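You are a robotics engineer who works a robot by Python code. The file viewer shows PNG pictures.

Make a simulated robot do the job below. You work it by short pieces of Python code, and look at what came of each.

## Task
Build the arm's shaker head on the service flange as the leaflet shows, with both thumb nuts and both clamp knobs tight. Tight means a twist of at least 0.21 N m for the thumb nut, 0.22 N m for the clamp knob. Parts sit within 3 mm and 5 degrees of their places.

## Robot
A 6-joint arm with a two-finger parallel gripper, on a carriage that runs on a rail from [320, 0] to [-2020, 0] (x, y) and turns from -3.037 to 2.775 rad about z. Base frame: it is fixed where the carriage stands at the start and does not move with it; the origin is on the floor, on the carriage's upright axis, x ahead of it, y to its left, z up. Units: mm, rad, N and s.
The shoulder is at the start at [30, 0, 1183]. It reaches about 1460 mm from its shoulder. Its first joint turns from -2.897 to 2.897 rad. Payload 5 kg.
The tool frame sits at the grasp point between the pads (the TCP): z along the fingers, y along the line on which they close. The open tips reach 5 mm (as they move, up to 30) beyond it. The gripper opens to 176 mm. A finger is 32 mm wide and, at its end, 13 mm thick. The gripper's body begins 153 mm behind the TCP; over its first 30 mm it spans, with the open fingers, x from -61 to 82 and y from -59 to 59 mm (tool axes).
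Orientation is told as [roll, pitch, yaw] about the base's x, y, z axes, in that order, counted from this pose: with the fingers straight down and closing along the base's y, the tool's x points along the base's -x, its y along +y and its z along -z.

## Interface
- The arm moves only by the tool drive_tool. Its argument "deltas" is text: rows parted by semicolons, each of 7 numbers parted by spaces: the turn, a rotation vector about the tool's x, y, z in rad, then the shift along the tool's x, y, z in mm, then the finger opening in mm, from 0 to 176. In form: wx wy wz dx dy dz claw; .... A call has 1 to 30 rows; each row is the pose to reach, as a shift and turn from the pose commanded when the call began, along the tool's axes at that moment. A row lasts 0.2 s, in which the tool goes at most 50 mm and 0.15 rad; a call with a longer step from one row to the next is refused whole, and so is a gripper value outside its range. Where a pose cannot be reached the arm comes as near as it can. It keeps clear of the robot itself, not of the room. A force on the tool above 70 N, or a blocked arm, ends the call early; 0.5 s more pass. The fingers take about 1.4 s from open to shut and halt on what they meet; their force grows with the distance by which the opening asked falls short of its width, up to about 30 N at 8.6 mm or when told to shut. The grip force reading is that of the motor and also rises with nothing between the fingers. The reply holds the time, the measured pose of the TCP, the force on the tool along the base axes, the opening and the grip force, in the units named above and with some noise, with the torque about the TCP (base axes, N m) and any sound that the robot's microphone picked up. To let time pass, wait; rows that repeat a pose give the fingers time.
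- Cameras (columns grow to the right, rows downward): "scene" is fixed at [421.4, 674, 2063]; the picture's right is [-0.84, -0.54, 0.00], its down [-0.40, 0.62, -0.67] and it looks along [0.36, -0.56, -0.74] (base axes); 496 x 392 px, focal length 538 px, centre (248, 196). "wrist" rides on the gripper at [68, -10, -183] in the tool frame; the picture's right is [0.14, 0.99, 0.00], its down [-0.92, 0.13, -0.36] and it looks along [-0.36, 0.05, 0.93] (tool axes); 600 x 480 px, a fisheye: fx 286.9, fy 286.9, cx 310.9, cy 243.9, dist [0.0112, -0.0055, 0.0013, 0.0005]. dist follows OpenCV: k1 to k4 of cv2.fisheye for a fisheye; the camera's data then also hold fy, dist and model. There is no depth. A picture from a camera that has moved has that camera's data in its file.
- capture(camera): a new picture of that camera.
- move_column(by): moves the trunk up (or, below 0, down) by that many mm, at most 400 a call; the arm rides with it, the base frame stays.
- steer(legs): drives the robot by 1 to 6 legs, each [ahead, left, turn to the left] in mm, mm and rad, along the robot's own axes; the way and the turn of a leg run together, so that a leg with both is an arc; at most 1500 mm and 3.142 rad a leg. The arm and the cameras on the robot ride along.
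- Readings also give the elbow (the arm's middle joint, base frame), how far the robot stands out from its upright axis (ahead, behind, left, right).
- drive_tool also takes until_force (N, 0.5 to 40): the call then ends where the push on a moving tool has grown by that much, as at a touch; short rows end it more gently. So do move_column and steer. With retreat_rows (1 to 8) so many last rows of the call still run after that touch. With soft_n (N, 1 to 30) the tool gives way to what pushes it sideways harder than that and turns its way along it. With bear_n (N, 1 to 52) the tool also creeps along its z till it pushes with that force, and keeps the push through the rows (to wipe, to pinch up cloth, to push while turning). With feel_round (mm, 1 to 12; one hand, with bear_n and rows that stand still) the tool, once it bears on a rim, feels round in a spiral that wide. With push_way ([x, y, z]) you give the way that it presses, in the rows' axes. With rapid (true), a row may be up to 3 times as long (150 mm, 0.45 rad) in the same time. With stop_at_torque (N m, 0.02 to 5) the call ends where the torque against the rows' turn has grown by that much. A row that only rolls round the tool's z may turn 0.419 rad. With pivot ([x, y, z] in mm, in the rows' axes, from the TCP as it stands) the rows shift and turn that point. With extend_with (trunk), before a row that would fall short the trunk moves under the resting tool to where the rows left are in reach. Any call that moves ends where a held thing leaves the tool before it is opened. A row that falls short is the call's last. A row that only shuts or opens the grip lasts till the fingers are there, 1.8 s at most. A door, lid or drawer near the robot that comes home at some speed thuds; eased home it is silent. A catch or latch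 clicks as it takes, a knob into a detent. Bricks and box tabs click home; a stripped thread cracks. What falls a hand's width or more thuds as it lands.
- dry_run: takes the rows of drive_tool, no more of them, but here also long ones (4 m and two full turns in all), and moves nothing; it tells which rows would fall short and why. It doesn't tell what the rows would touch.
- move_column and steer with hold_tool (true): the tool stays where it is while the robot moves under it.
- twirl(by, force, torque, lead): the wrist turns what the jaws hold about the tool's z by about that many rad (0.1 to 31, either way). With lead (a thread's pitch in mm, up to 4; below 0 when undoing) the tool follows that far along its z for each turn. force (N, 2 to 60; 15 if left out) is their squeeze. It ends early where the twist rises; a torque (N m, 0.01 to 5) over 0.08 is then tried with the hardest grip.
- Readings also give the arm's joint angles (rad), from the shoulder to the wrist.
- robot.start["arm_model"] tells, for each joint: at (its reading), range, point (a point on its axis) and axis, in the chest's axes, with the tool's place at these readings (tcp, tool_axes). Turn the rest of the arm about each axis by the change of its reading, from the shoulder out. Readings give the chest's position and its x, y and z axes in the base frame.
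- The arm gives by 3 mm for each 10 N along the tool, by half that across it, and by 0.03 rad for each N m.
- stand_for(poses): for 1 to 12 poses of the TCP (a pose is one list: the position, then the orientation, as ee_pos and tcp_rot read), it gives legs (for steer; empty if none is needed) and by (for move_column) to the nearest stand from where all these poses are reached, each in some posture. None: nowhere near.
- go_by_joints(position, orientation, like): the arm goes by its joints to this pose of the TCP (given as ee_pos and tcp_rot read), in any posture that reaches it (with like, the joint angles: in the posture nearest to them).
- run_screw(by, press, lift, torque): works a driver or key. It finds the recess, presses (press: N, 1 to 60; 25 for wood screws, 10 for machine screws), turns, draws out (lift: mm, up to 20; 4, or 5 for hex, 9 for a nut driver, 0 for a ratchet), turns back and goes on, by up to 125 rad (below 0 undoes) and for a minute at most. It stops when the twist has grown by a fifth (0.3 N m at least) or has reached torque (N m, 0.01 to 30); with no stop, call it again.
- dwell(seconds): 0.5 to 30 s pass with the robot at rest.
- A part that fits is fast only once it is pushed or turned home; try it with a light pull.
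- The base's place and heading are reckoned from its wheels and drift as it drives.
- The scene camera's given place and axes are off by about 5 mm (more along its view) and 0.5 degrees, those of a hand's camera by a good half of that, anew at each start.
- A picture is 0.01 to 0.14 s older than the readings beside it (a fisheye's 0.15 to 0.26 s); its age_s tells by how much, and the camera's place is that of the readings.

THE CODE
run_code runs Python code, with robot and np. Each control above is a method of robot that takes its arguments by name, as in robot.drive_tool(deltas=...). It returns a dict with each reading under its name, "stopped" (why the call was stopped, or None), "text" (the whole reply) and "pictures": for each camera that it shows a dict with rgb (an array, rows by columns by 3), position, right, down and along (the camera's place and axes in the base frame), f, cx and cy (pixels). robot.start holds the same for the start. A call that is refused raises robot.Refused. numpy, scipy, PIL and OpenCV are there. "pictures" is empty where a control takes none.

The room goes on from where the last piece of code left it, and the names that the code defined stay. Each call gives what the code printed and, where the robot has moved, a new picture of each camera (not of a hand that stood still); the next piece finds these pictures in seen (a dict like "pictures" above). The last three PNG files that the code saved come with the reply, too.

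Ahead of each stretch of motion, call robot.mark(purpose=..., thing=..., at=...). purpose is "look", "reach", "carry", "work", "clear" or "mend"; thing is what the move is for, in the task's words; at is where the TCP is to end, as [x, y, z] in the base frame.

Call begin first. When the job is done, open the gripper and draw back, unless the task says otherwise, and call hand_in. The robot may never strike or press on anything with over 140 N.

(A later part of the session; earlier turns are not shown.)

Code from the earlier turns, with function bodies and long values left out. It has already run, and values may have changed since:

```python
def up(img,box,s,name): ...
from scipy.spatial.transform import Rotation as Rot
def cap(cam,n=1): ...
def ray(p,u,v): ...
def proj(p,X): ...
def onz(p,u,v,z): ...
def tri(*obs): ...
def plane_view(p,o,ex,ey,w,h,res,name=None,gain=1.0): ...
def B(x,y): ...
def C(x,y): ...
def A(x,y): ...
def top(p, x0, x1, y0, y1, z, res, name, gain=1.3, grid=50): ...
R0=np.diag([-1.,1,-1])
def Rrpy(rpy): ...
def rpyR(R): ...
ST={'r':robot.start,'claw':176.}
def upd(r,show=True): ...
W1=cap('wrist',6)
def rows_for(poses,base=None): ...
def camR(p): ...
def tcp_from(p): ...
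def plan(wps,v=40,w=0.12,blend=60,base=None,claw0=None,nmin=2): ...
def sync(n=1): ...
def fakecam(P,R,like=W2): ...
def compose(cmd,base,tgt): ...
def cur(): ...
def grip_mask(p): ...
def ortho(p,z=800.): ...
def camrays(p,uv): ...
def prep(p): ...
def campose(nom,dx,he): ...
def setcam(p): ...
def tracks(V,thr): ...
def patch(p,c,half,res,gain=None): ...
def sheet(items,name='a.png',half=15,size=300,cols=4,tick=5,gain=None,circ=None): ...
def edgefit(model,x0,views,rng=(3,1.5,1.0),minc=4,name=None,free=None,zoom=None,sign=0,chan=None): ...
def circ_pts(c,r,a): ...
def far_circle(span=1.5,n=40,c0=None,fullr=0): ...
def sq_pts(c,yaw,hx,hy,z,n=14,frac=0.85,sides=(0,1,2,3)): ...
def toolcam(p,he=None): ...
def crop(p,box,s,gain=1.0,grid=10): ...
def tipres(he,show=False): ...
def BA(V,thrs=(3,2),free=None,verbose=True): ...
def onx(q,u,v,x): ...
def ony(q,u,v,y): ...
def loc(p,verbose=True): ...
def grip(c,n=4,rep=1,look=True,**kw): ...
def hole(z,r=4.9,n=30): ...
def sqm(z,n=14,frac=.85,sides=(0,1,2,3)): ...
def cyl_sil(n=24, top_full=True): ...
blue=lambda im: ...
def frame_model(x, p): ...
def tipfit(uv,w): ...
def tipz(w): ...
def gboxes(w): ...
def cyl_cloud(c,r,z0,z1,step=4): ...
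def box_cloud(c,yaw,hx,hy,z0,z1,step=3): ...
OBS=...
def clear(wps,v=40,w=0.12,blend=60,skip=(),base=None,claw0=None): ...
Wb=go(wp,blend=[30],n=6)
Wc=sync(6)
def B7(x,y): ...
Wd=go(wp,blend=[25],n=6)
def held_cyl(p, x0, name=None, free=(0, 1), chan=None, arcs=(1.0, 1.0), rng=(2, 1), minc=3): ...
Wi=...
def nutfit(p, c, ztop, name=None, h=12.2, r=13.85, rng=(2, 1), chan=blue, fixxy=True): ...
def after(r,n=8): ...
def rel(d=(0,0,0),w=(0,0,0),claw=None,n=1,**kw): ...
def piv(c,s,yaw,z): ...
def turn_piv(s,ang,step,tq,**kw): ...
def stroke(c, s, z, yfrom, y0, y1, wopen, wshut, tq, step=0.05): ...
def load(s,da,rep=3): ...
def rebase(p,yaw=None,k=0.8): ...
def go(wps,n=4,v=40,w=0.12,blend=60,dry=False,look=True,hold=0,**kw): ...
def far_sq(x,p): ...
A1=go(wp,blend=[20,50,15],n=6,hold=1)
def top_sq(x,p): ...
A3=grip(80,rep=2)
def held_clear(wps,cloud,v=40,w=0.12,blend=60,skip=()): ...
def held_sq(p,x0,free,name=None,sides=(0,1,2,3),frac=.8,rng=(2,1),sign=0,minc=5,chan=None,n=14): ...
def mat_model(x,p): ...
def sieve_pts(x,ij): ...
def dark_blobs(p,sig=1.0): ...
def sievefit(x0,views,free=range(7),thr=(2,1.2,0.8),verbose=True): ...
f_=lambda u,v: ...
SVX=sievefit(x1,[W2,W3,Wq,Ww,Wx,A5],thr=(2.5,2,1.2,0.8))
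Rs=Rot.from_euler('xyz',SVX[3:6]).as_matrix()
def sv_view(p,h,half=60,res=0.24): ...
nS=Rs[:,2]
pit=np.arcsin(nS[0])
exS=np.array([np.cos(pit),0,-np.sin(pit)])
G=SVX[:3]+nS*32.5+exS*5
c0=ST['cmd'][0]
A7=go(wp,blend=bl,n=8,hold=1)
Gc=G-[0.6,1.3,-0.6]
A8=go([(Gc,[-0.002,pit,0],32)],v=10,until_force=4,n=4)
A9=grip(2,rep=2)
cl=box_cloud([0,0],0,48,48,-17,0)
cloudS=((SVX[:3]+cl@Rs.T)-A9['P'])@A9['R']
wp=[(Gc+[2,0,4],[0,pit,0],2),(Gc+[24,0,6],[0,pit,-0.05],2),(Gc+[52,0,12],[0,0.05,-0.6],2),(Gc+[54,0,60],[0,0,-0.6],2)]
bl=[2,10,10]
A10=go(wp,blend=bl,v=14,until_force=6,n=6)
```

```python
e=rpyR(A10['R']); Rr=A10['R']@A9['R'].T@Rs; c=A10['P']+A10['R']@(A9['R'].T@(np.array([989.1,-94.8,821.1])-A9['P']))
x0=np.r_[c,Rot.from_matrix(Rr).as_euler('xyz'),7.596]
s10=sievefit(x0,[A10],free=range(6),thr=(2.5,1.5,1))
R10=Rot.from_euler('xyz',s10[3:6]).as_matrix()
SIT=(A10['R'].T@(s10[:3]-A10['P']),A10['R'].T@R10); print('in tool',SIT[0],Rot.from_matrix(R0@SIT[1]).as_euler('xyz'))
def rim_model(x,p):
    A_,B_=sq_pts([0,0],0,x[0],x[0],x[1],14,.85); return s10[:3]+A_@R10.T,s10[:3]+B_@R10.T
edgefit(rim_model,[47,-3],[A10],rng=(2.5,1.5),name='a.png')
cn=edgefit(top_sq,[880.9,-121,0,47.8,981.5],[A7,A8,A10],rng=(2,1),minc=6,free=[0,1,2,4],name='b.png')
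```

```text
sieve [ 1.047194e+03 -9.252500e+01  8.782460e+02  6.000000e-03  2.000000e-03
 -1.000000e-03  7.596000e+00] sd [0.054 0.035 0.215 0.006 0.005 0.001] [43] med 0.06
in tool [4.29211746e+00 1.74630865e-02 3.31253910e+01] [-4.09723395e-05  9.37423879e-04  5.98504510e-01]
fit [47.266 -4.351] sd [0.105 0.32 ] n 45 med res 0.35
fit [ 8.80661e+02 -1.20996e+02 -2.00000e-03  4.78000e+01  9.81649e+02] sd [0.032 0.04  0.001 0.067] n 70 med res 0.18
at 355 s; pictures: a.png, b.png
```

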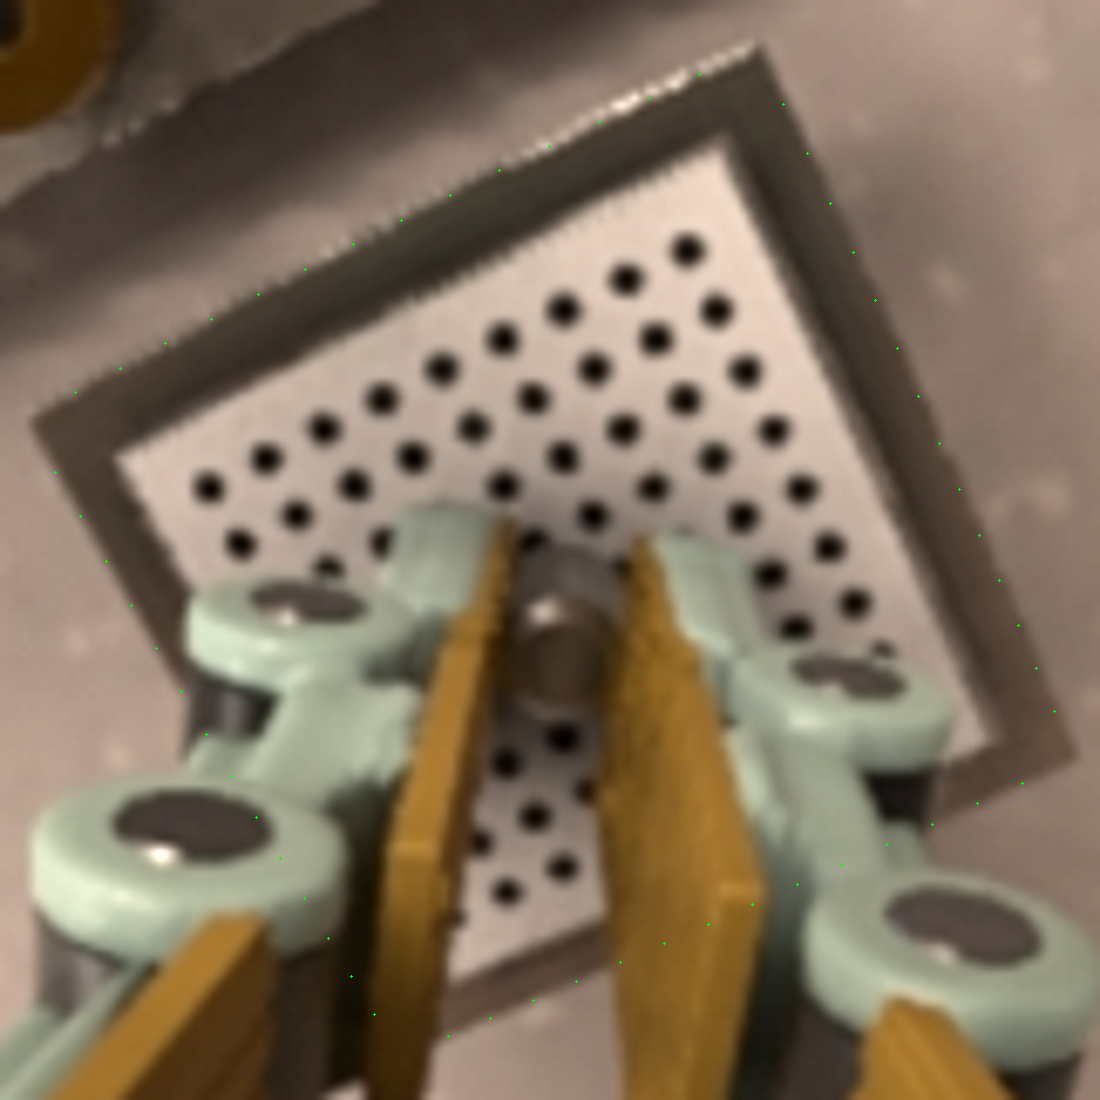

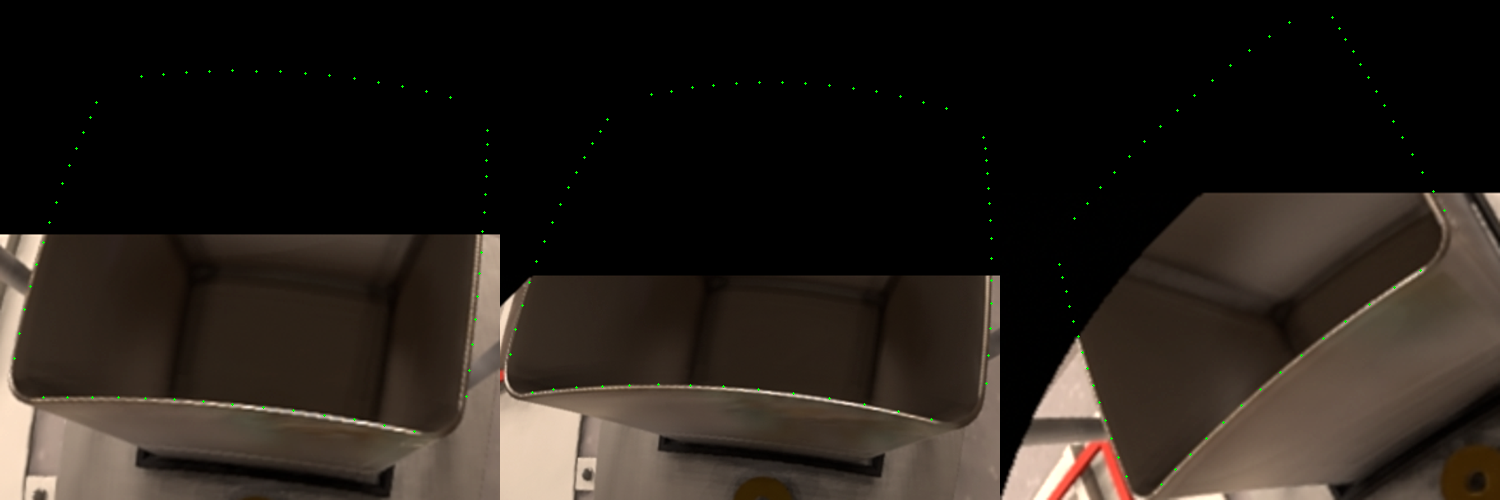

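```python
cloudS=SIT[0]+cl@SIT[1].T
yS=-0.6005
wp=[([1040,-105,1058],[0,0,yS],2),([985,-123.4,1060],[0,0,yS],2),([884,-123.9,1056],[0,0,yS],2),([884,-123.9,1038],[0,0,yS],2)]
bl=[50,25,14]
clear(wp,blend=bl,claw0=14); held_clear(wp,cloudS,blend=bl)
A11=go(wp,blend=bl,v=36,n=8,hold=1)
def sieve_now(p):
    Rr=p['R']@SIT[1]; c=p['P']+p['R']@SIT[0]; print('predicted',np.round(c,2),np.round(Rot.from_matrix(Rr).as_euler('xyz'),4))
    return sievefit(np.r_[c,Rot.from_matrix(Rr).as_euler('xyz'),7.596],[p],free=range(6),thr=(2,1))
s11=sieve_now(A11)
crop(A11,(200,100,430,330),5,1.6).save('b.png')
```

```text
11 rows {'rodR': (np.float64(45.9), 'row', 10, 'box', 4), 'rodL': (np.float64(50.7), 'row', 10, 'box', 1), 'plate': (np.float64(58.6), 'row', 0, 'box', 3), 'nut2': (np.float64(58.1), 'row', 0, 'box', 3), 'can': (np.float64(36.0), 'row', 10, 'box', 0)}
held {'rodR': (np.float64(23.3), 10), 'rodL': (np.float64(24.5), 7), 'plate': (np.float64(25.8), 0), 'nut2': (np.float64(27.5), 1), 'can': (np.float64(6.4), 10), 'cap': (np.float64(49.2), 0), 'flange': (np.float64(37.6), 0)}
pos [883.5, -123.2, 1039.2] rot [-0.004, 0.0, -0.603] F [0.1, 0.1, -1.3] T [0.03, 0.02, 0.0] w 13.8 gf 29.5 stopped None
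    joint angles: [0.22, 0.239, 0.0, 2.147, -0.007, 0.757, 0.384] | joints allow a turn about the tool's z of: [2.618, -3.316]
    cam-tcp [ 885.6 -122.3 1037.5] [-0.0041  0.0018 -0.6006]
 view 47 n 258 med 0.10 dx [-1.2 -0.1  0.4  1.2 -2.5  0.4] P [ 884.4 -122.4 1037.9] [-1.600e-03  4.000e-04 -6.002e-01]
predicted [ 880.78 -120.05 1004.81] [-0.0011  0.0022 -0.0017]
sieve [ 8.807820e+02 -1.200510e+02  1.004795e+03 -3.000000e-03  3.000000e-03
 -2.000000e-03  7.596000e+00] sd [0.053 0.035 0.212 0.006 0.005 0.001] [42] med 0.06
at 358 s; pictures: scene, wrist, b.png
```

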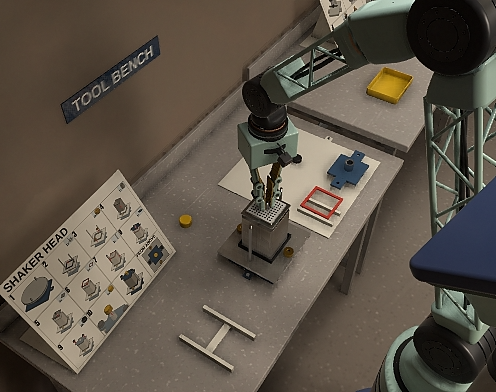

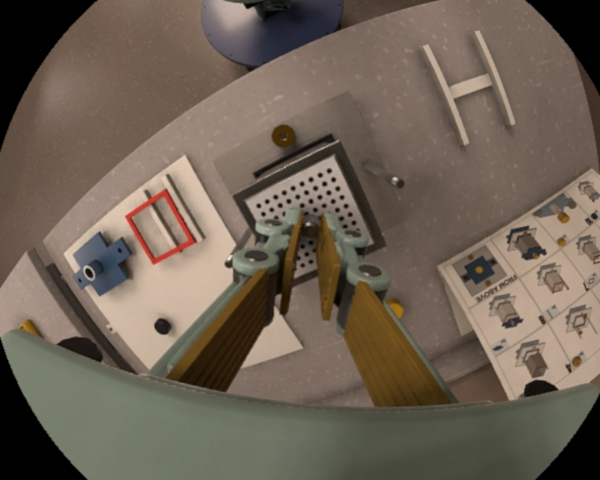

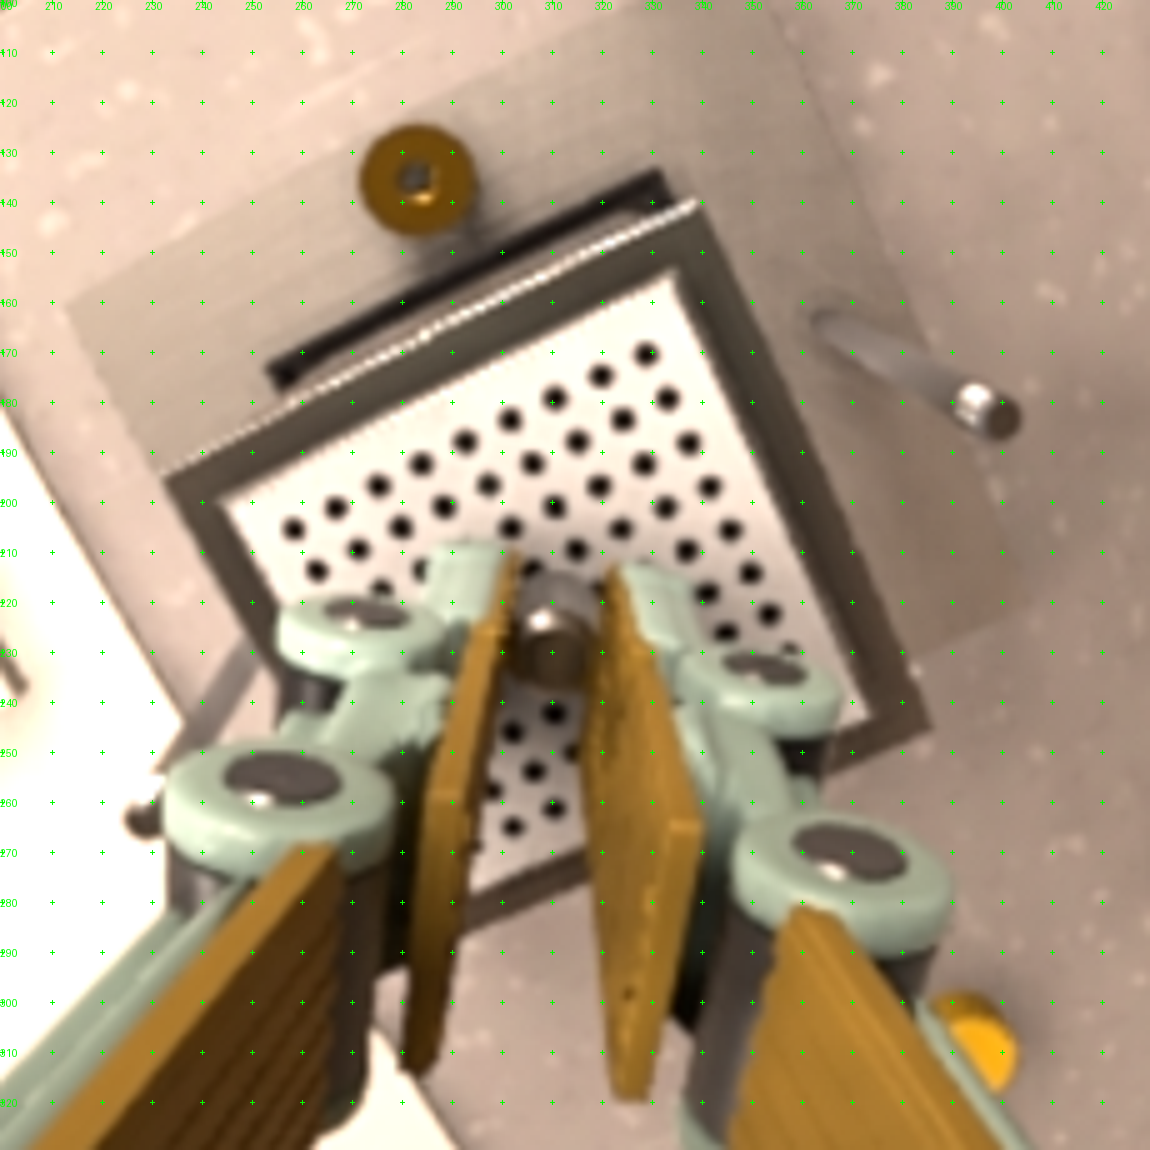

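```python
A12=go([([883.95,-124.9,1035],[0,0,yS],2),([883.95,-124.9,1015],[0,0,yS],2)],v=2.5,blend=1.5,until_force=4,n=6)
s12=sieve_now(A12)
S3=cap('scene',8); crop(S3,(230,175,310,275),10,1.5).save('a.png')
```

```text
pos [883.7, -123.1, 1030.2] rot [-0.004, -0.001, -0.601] F [0.3, -0.1, -1.0] T [-0.04, -0.03, 0.05] w 13.8 gf 29.6 stopped stopped in row 7: the force on the tool changed by as much as was asked; the commanded pose now lies on the row's line, as far along as the tool got
    joint angles: [0.222, 0.25, 0.0, 2.157, -0.007, 0.737, 0.38] | joints allow a turn about the tool's z of: [2.618, -3.316]
    cam-tcp [ 885.6 -124.7 1029.2] [-0.0031  0.0006 -0.5987]
    cmd now [ 884.  -124.9 1030. ]
 view 48 n 255 med 0.09 dx [-0.7  0.9  0.2  0.   0.1 -0.7] P [ 884.9 -123.8 1029.4] [-0.0031  0.0007 -0.5994]
predicted [ 881.27 -121.42  996.27] [-0.0022  0.0032 -0.0009]
sieve [ 8.81092e+02 -1.21436e+02  9.96283e+02  2.00000e-03  2.80000e-02
  1.00000e-03  7.59600e+00] sd [0.05  0.035 0.202 0.005 0.004 0.001] [43] med 0.07
at 360 s; pictures: scene, wrist, a.png
```

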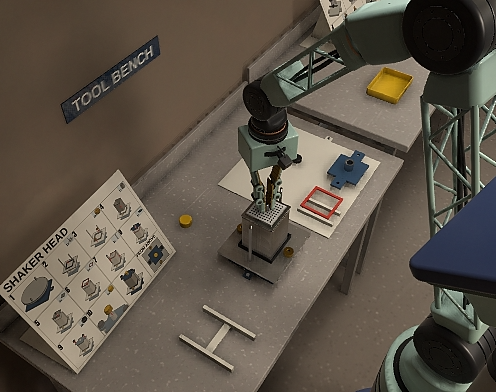

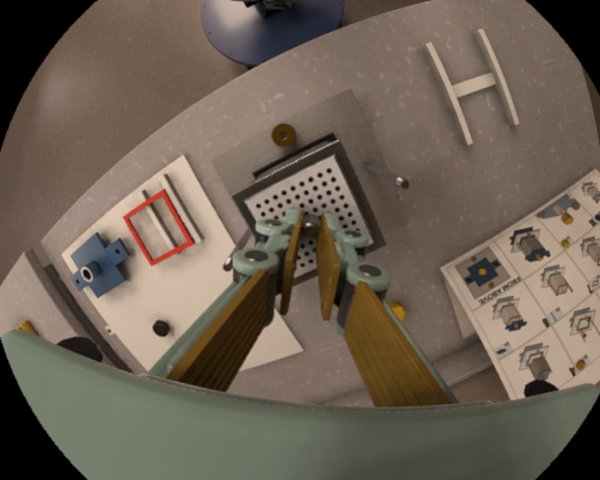

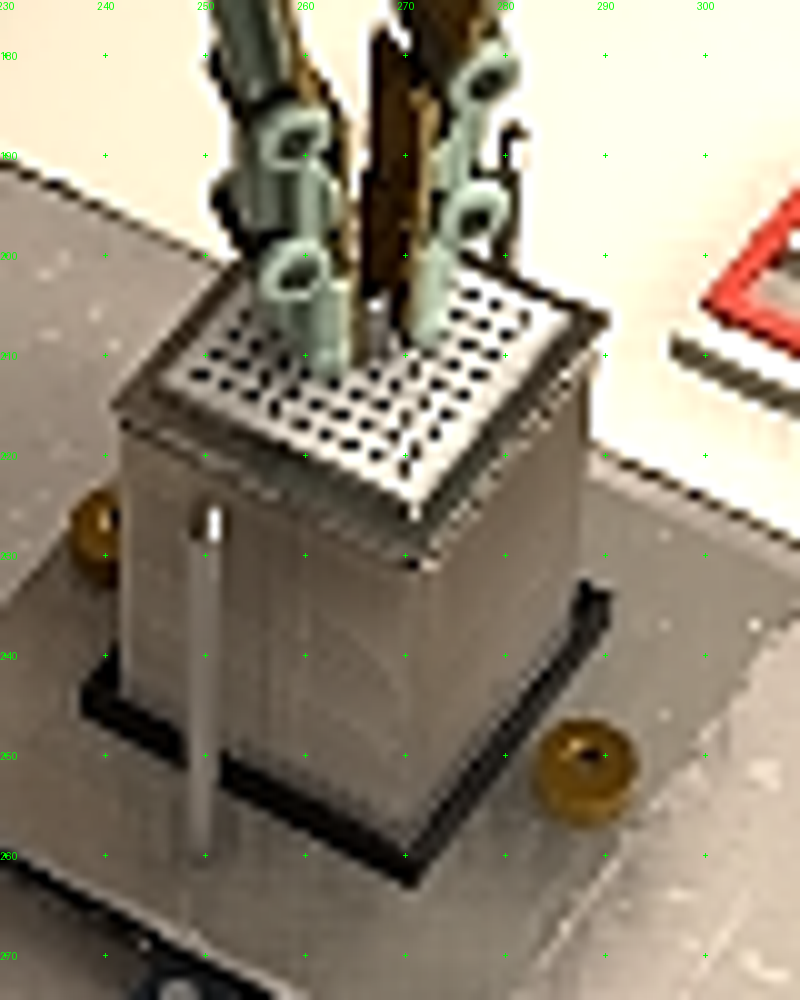

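```python
zc=981.6
items=[]
for p in (A7,A8,A10):
    items+=[(p,[880.7+40,-121+40,zc]),(p,[880.7+40,-121-40,zc])]
items+=[(A10,[880.7,-121+40,zc]),(A7,[890,-121+40,zc])]
sheet(items,half=14,tick=2,size=380,cols=4)
sheet([(p,[880.9,-121,zc],65) for p in (A7,A10)],'b.png',size=780,cols=2,tick=5)
sheet([(A12,[880.9,-121,991.3],65),(A12,[880.9,-121,871.3],90)],'c.png',size=780,cols=2,tick=5)
```

```text
at 360 s; pictures: a.png, b.png, c.png
```

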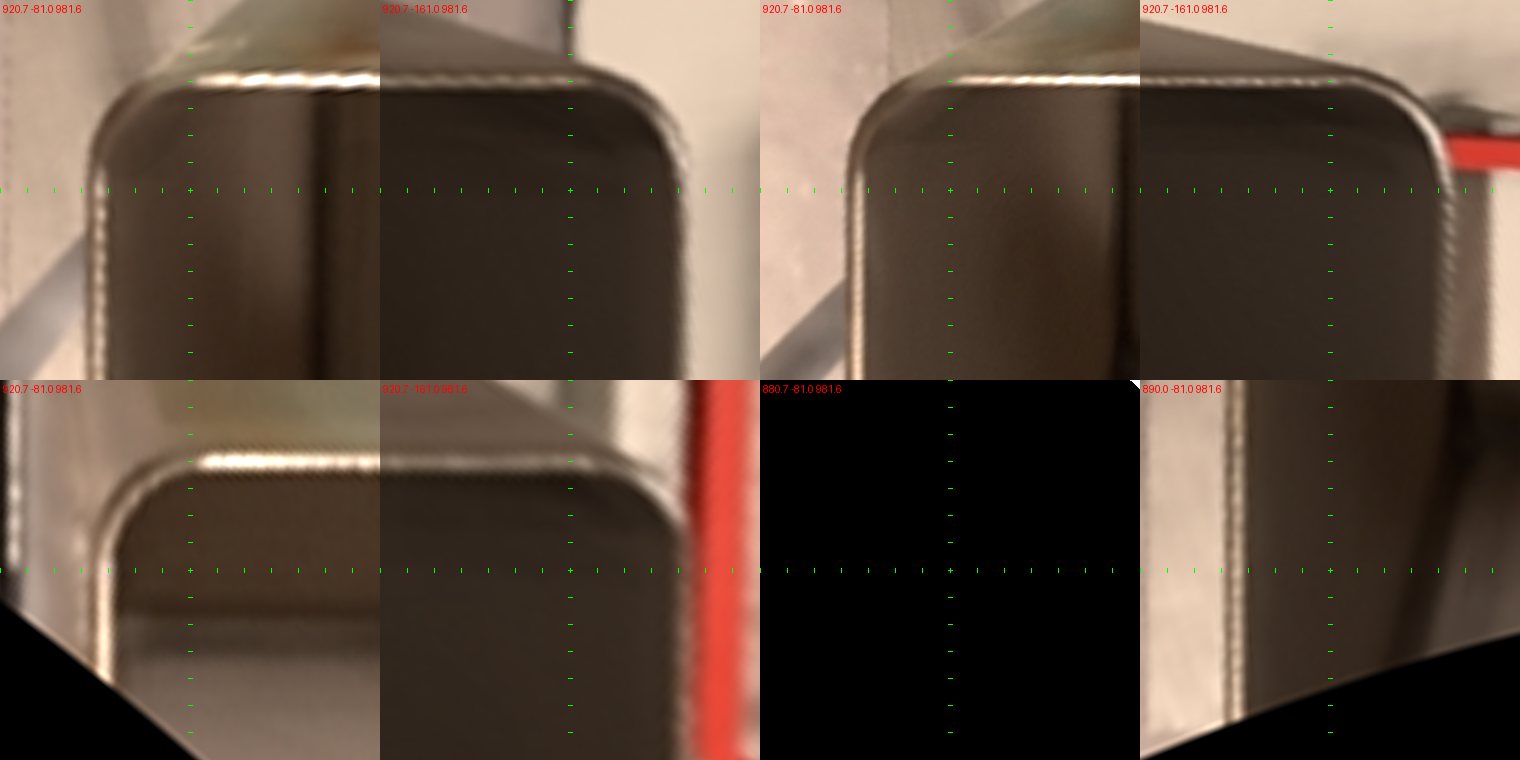

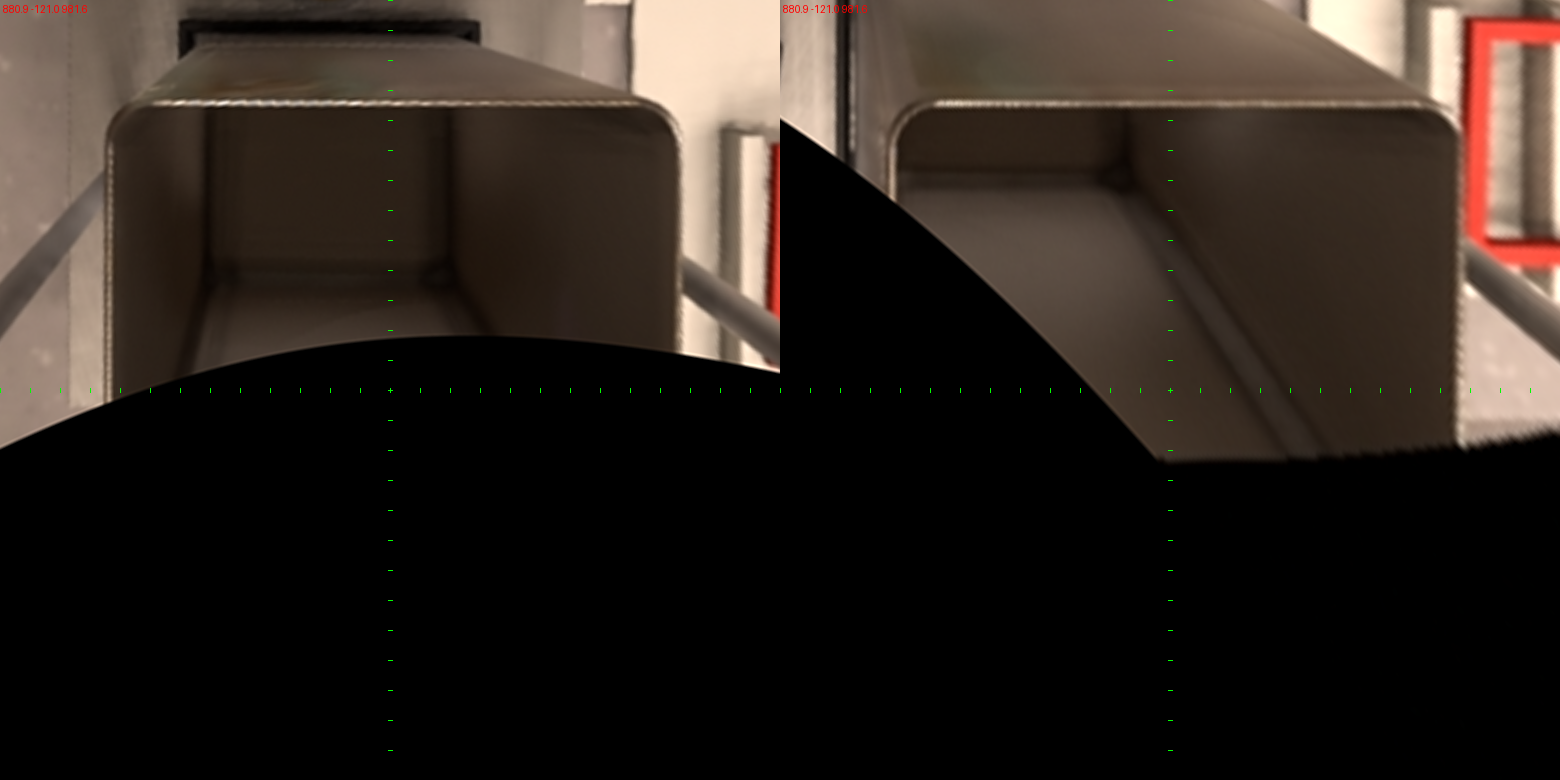

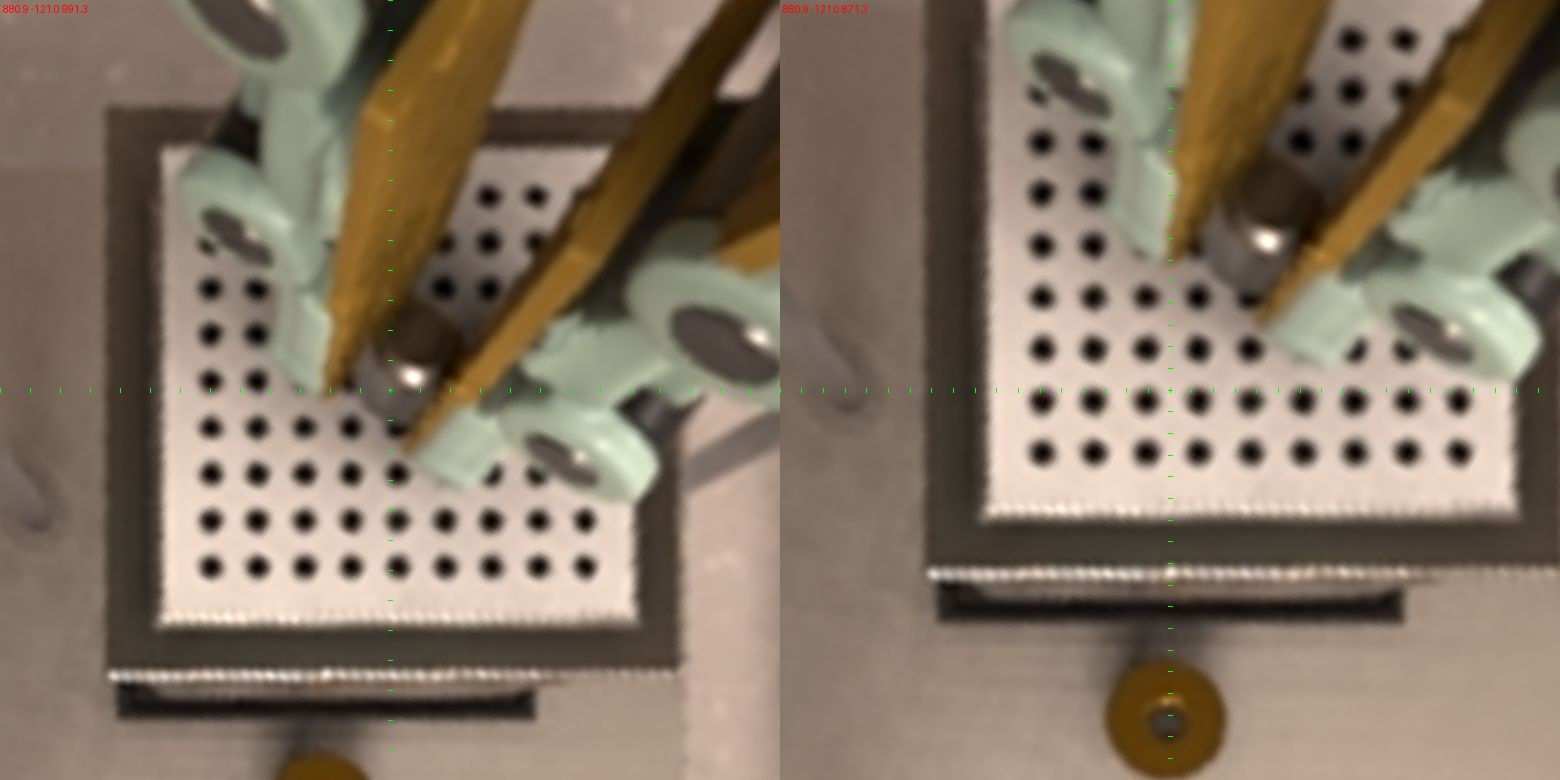

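```python
A13=go([([884.75,-125.4,1030],[0,0,yS],2),([884.75,-125.4,1016],[0,0,yS],2)],v=1.6,blend=0.3,until_force=6,n=6)
s13=sieve_now(A13)
S3=cap('scene',8); crop(S3,(230,175,310,275),10,1.5).save('a.png')
```

```text
pos [884.3, -124.4, 1023.6] rot [-0.003, -0.003, -0.603] F [-0.6, 1.2, 0.1] T [0.03, -0.08, 0.0] w 13.8 gf 29.3 stopped stopped in row 8: the force on the tool changed by as much as was asked; the commanded pose now lies on the row's line, as far along as the tool got
    joint angles: [0.223, 0.257, 0.0, 2.164, -0.003, 0.723, 0.377] | joints allow a turn about the tool's z of: [2.618, -3.316]
    cam-tcp [ 885.5 -125.  1023.4] [-2.500e-03  3.000e-04 -5.993e-01]
    cmd now [ 884.8 -125.4 1023.4]
 view 49 n 260 med 0.09 dx [-0.5  0.7 -0.1  0.3 -1.5 -0.7] P [ 885.  -124.3 1023.3] [-0.0014 -0.0008 -0.6001]
predicted [ 881.44 -121.96  990.18] [-0.0016  0.0011 -0.0016]
sieve [ 8.81426e+02 -1.22034e+02  9.90245e+02 -8.00000e-03  3.00000e-03
  2.00000e-03  7.59600e+00] sd [0.051 0.034 0.201 0.006 0.004 0.001] [43] med 0.06
at 362 s; pictures: scene, wrist, a.png
```

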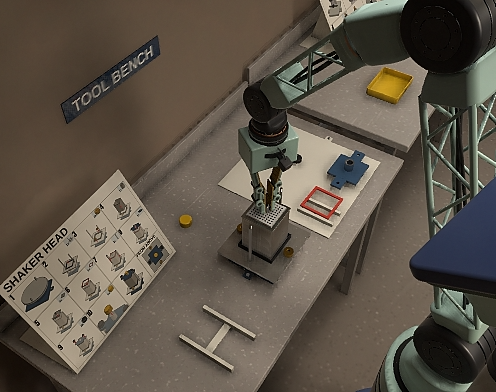

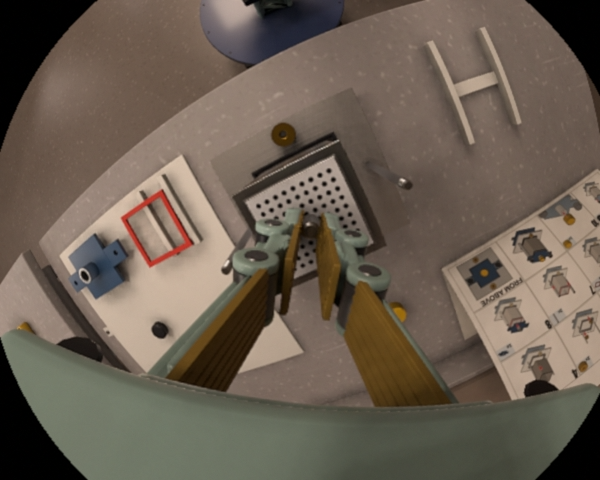

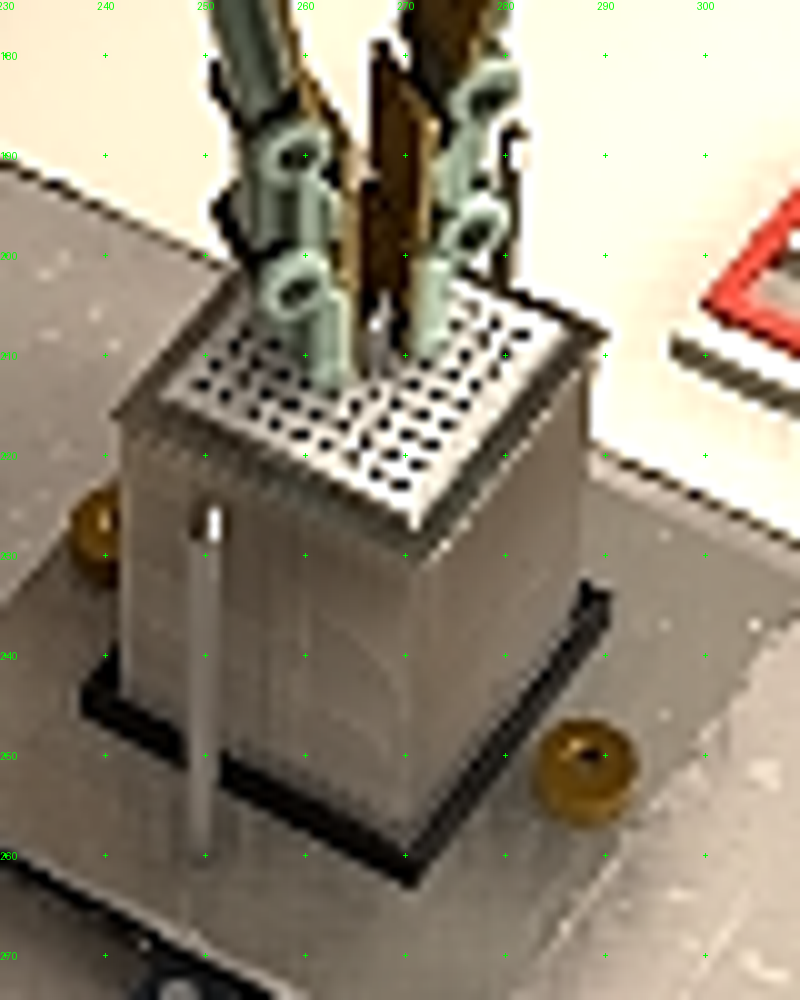

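```python
robot.mark(purpose='work',thing='press the sieve home',at=[885,-124.3,1023])
A14=go([([884.75,-125.3,1020],[0,0,yS],2)],v=2,n=6,hold=1)
s14=sieve_now(A14)
red=lambda im: im[...,1]
def gasket_model(x,p):
    # cx,cy,yaw,outer,inner,ztop,zbot ; outer and inner silhouettes
    d=p['position'][:2]-x0g[:2]; c,s_=np.cos(x0g[2]),np.sin(x0g[2]); dl=np.array([d[0]*c+d[1]*s_,-d[0]*s_+d[1]*c]); dd=[dl[0],dl[1],-dl[0],-dl[1]]
    Xs=[];X2s=[]
    for k in range(4):
        A_,B_=sq_pts(x[:2],x[2],x[3],x[3],x[6] if dd[k]>48 else x[5],12,.85,(k,)); Xs.append(A_);X2s.append(B_)
        A_,B_=sq_pts(x[:2],x[2],x[4],x[4],x[5] if dd[k]>40 else x[6],12,.8,(k,)); Xs.append(A_);X2s.append(B_)
    return np.vstack(Xs),np.vstack(X2s)
x0g=np.array([827.5,-369,-0.03,48,40,821,817])
GK=edgefit(gasket_model,x0g,[A1,A3,Wb,Wc,W1,Wd],rng=(3,1.5,1),chan=red,minc=15,name='a.png')
sheet([(p,[825,-360,818],75) for p in (A3,Wc,Wd,Wi)],'b.png',size=700,cols=2,tick=5)
```

```text
pos [884.3, -124.3, 1023.6] rot [-0.006, 0.0, -0.602] F [-2.9, -1.5, 11.3] T [0.03, 0.04, 0.02] w 13.8 gf 29.9 stopped None
    joint angles: [0.222, 0.258, 0.0, 2.161, -0.007, 0.724, 0.38] | joints allow a turn about the tool's z of: [2.618, -3.316]
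    cam-tcp [ 885.6 -124.7 1021.8] [-0.004   0.0013 -0.601 ]
 view 50 n 268 med 0.09 dx [-0.6  0.3  1.5  1.  -2.9  0.9] P [ 885.  -124.3 1023.3] [-1.5e-03 -5.0e-04 -6.0e-01]
predicted [ 881.47 -121.94  990.16] [-0.0016  0.0013 -0.0015]
sieve [ 8.81458e+02 -1.22020e+02  9.90221e+02 -8.00000e-03  3.00000e-03
  2.00000e-03  7.59600e+00] sd [0.05  0.034 0.2   0.006 0.004 0.001] [43] med 0.06
fit [ 8.27061e+02 -3.69385e+02 -3.20000e-02  4.86690e+01  4.07830e+01
  8.24004e+02  8.19372e+02] sd [0.031 0.035 0.001 0.045 0.042 0.118 0.137] n 545 med res 0.11
at 363 s; pictures: scene, wrist, a.png, b.png
```

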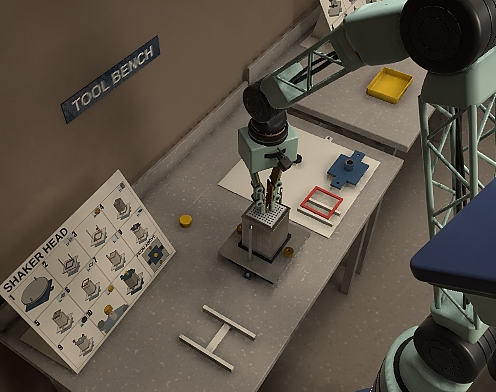

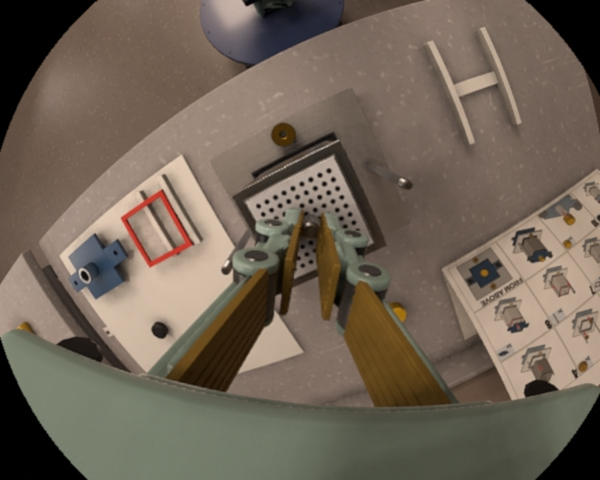

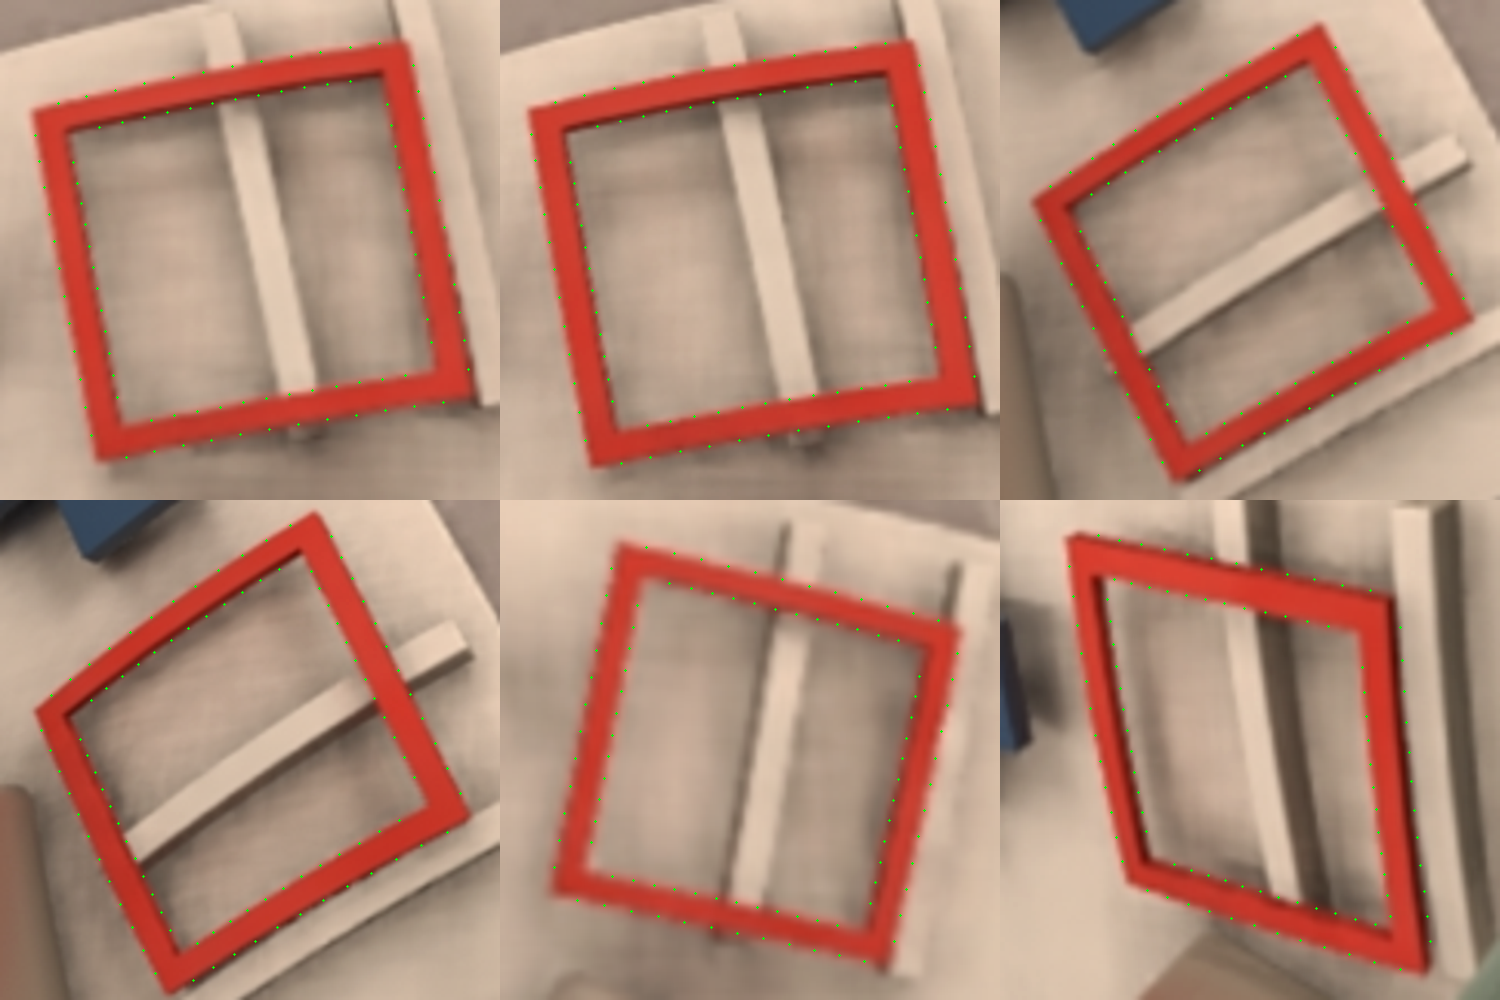

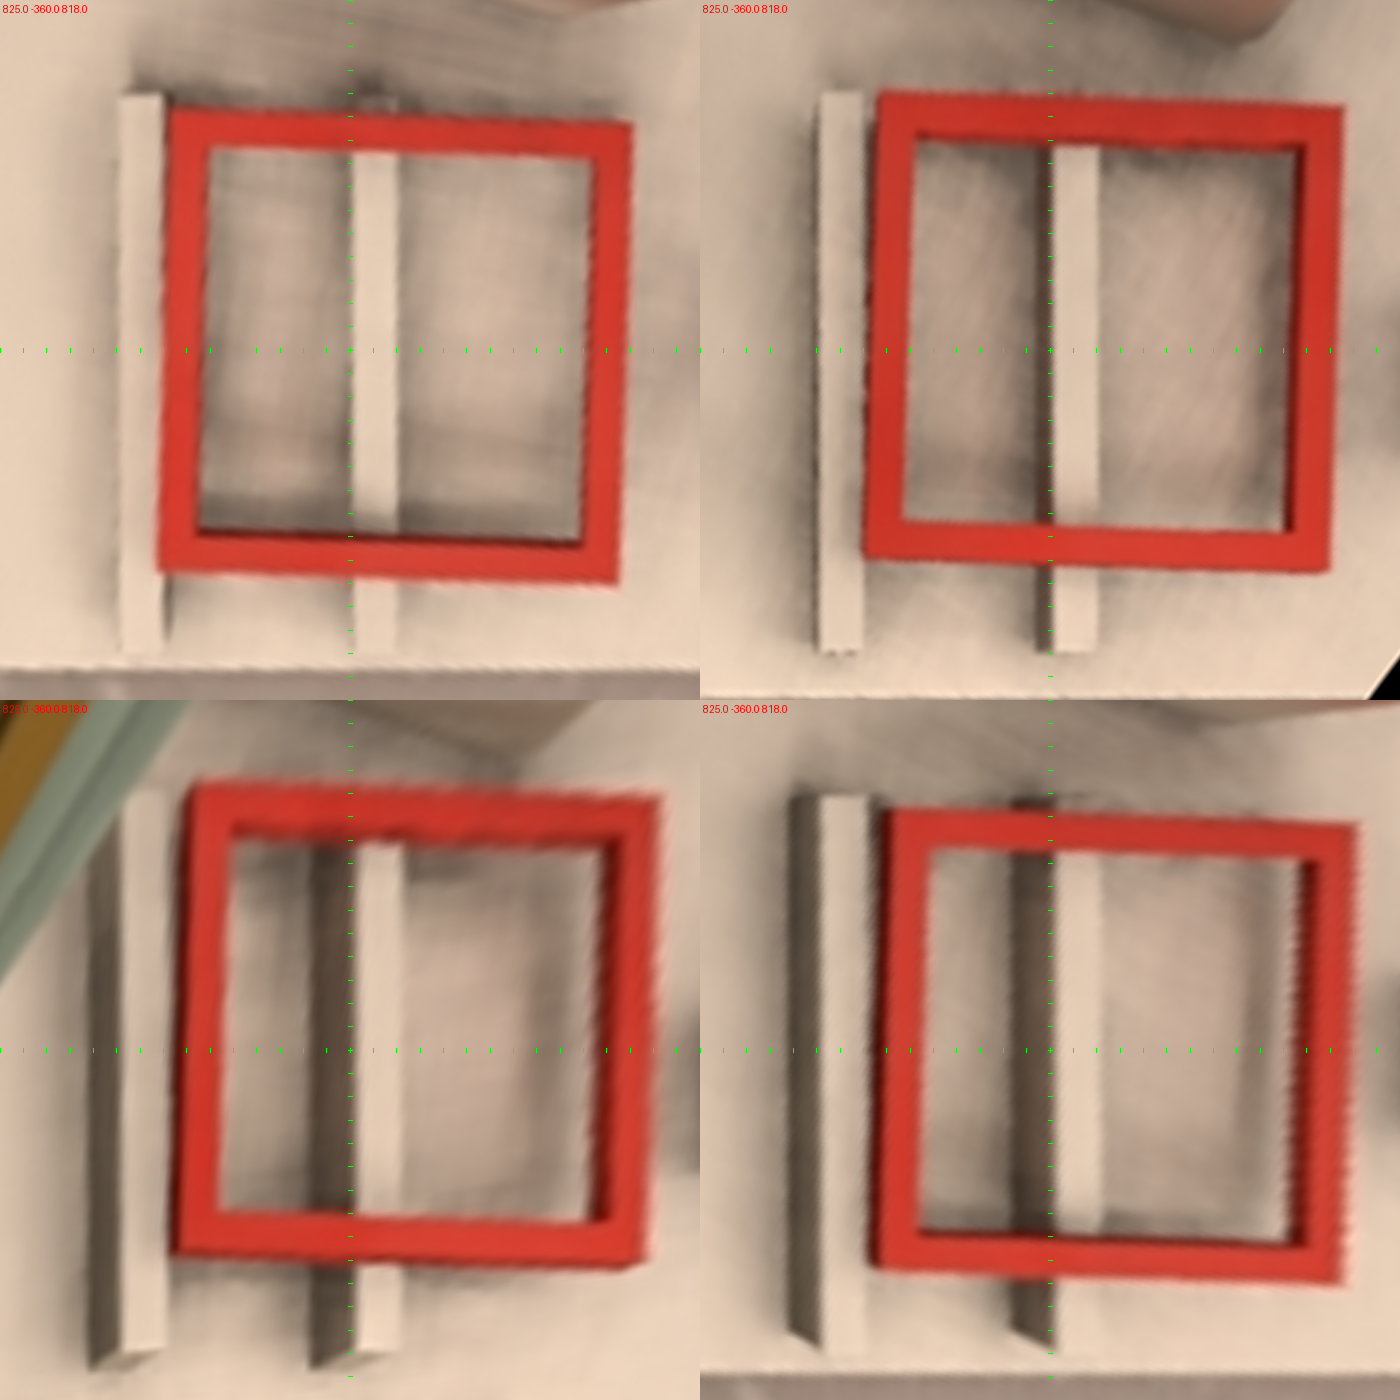

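```python
def tipz(w): return 30-(91.5-np.sqrt(91.5**2-(w/2-25)**2))
OBS['can']=box_cloud([881.5,-121.8],0,48,48,858,990); OBS['sknob']=cyl_cloud([881.5,-122],7,990,1012); OBS.pop('flange')
OBS['lidplate']=np.vstack([box_cloud([822,-542],0,52,52,815,827),box_cloud([822,-542],0,18,94,820,827)])
yG=-np.pi/2-0.032
c0=ST['cmd'][0]
wp=[([c0[0],c0[1],1068],[0,0,yS],30),([835,-300,1060],[0,0,-1.35],90),([826.6,-370,960],[0,0,yG],110),([826.6,-370,872],[0,0,yG],110)]
bl=[25,60,30]
clear(wp,blend=bl,claw0=30)
robot.mark(purpose='clear',thing='sieve',at=[c0[0],c0[1],1068])
grip(30,look=False)
robot.mark(purpose='reach',thing='red gasket',at=[827,-369.4,847])
A15=go(wp,blend=bl,n=8,hold=1)
g15=edgefit(gasket_model,GK,[A15],rng=(3,1.5,1),chan=red,minc=15,name='a.png',free=[0,1,2])
print(A15['P']-ST['cmd'][0])
```

```text
15 rows {'rodR': (np.float64(22.3), 'row', 6, 'box', 0), 'rodL': (np.float64(35.5), 'row', 0, 'box', 1), 'can': (np.float64(12.0), 'row', 0, 'box', 3), 'sknob': (np.float64(7.2), 'row', 1, 'box', 0)}
pos [884.4, -124.2, 1023.6] rot [-0.005, 0.001, -0.6] F [0.2, 0.6, -0.6] T [0.0, -0.02, 0.0] w 29.9 gf 0.0 stopped None
    mean force: [0.08, -0.22, -0.03] | joint angles: [0.223, 0.257, 0.0, 2.162, -0.005, 0.724, 0.379] | joints allow a turn about the tool's z of: [2.618, -3.316]
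pos [825.7, -369.7, 871.5] rot [0.001, -0.002, -1.604] F [-0.9, -0.1, -0.3] T [-0.01, 0.05, -0.03] w 109.7 gf 0.1 stopped None
    joint angles: [0.653, 0.511, 0.0, 2.173, -0.005, 0.456, 0.953] | joints allow a turn about the tool's z of: [2.094, -3.84]
    cam-tcp [ 827.8 -369.7  871.3] [ 1.1000e-03 -7.0000e-04 -1.6024e+00]
 view 51 n 64 med 0.13 dx [-2.   0.9 -0.  -0.2  2.6 -1.5] P [ 825.9 -368.8  871.2] [-1.4000e-03 -1.0000e-03 -1.6039e+00]
fit [ 8.26907e+02 -3.69490e+02 -3.40000e-02  4.86690e+01  4.07830e+01
  8.24004e+02  8.19372e+02] sd [0.065 0.062 0.002] n 87 med res 0.18
[-0.71882063  1.18059878 -0.76573865]
at 368 s; pictures: scene, wrist, a.png
```

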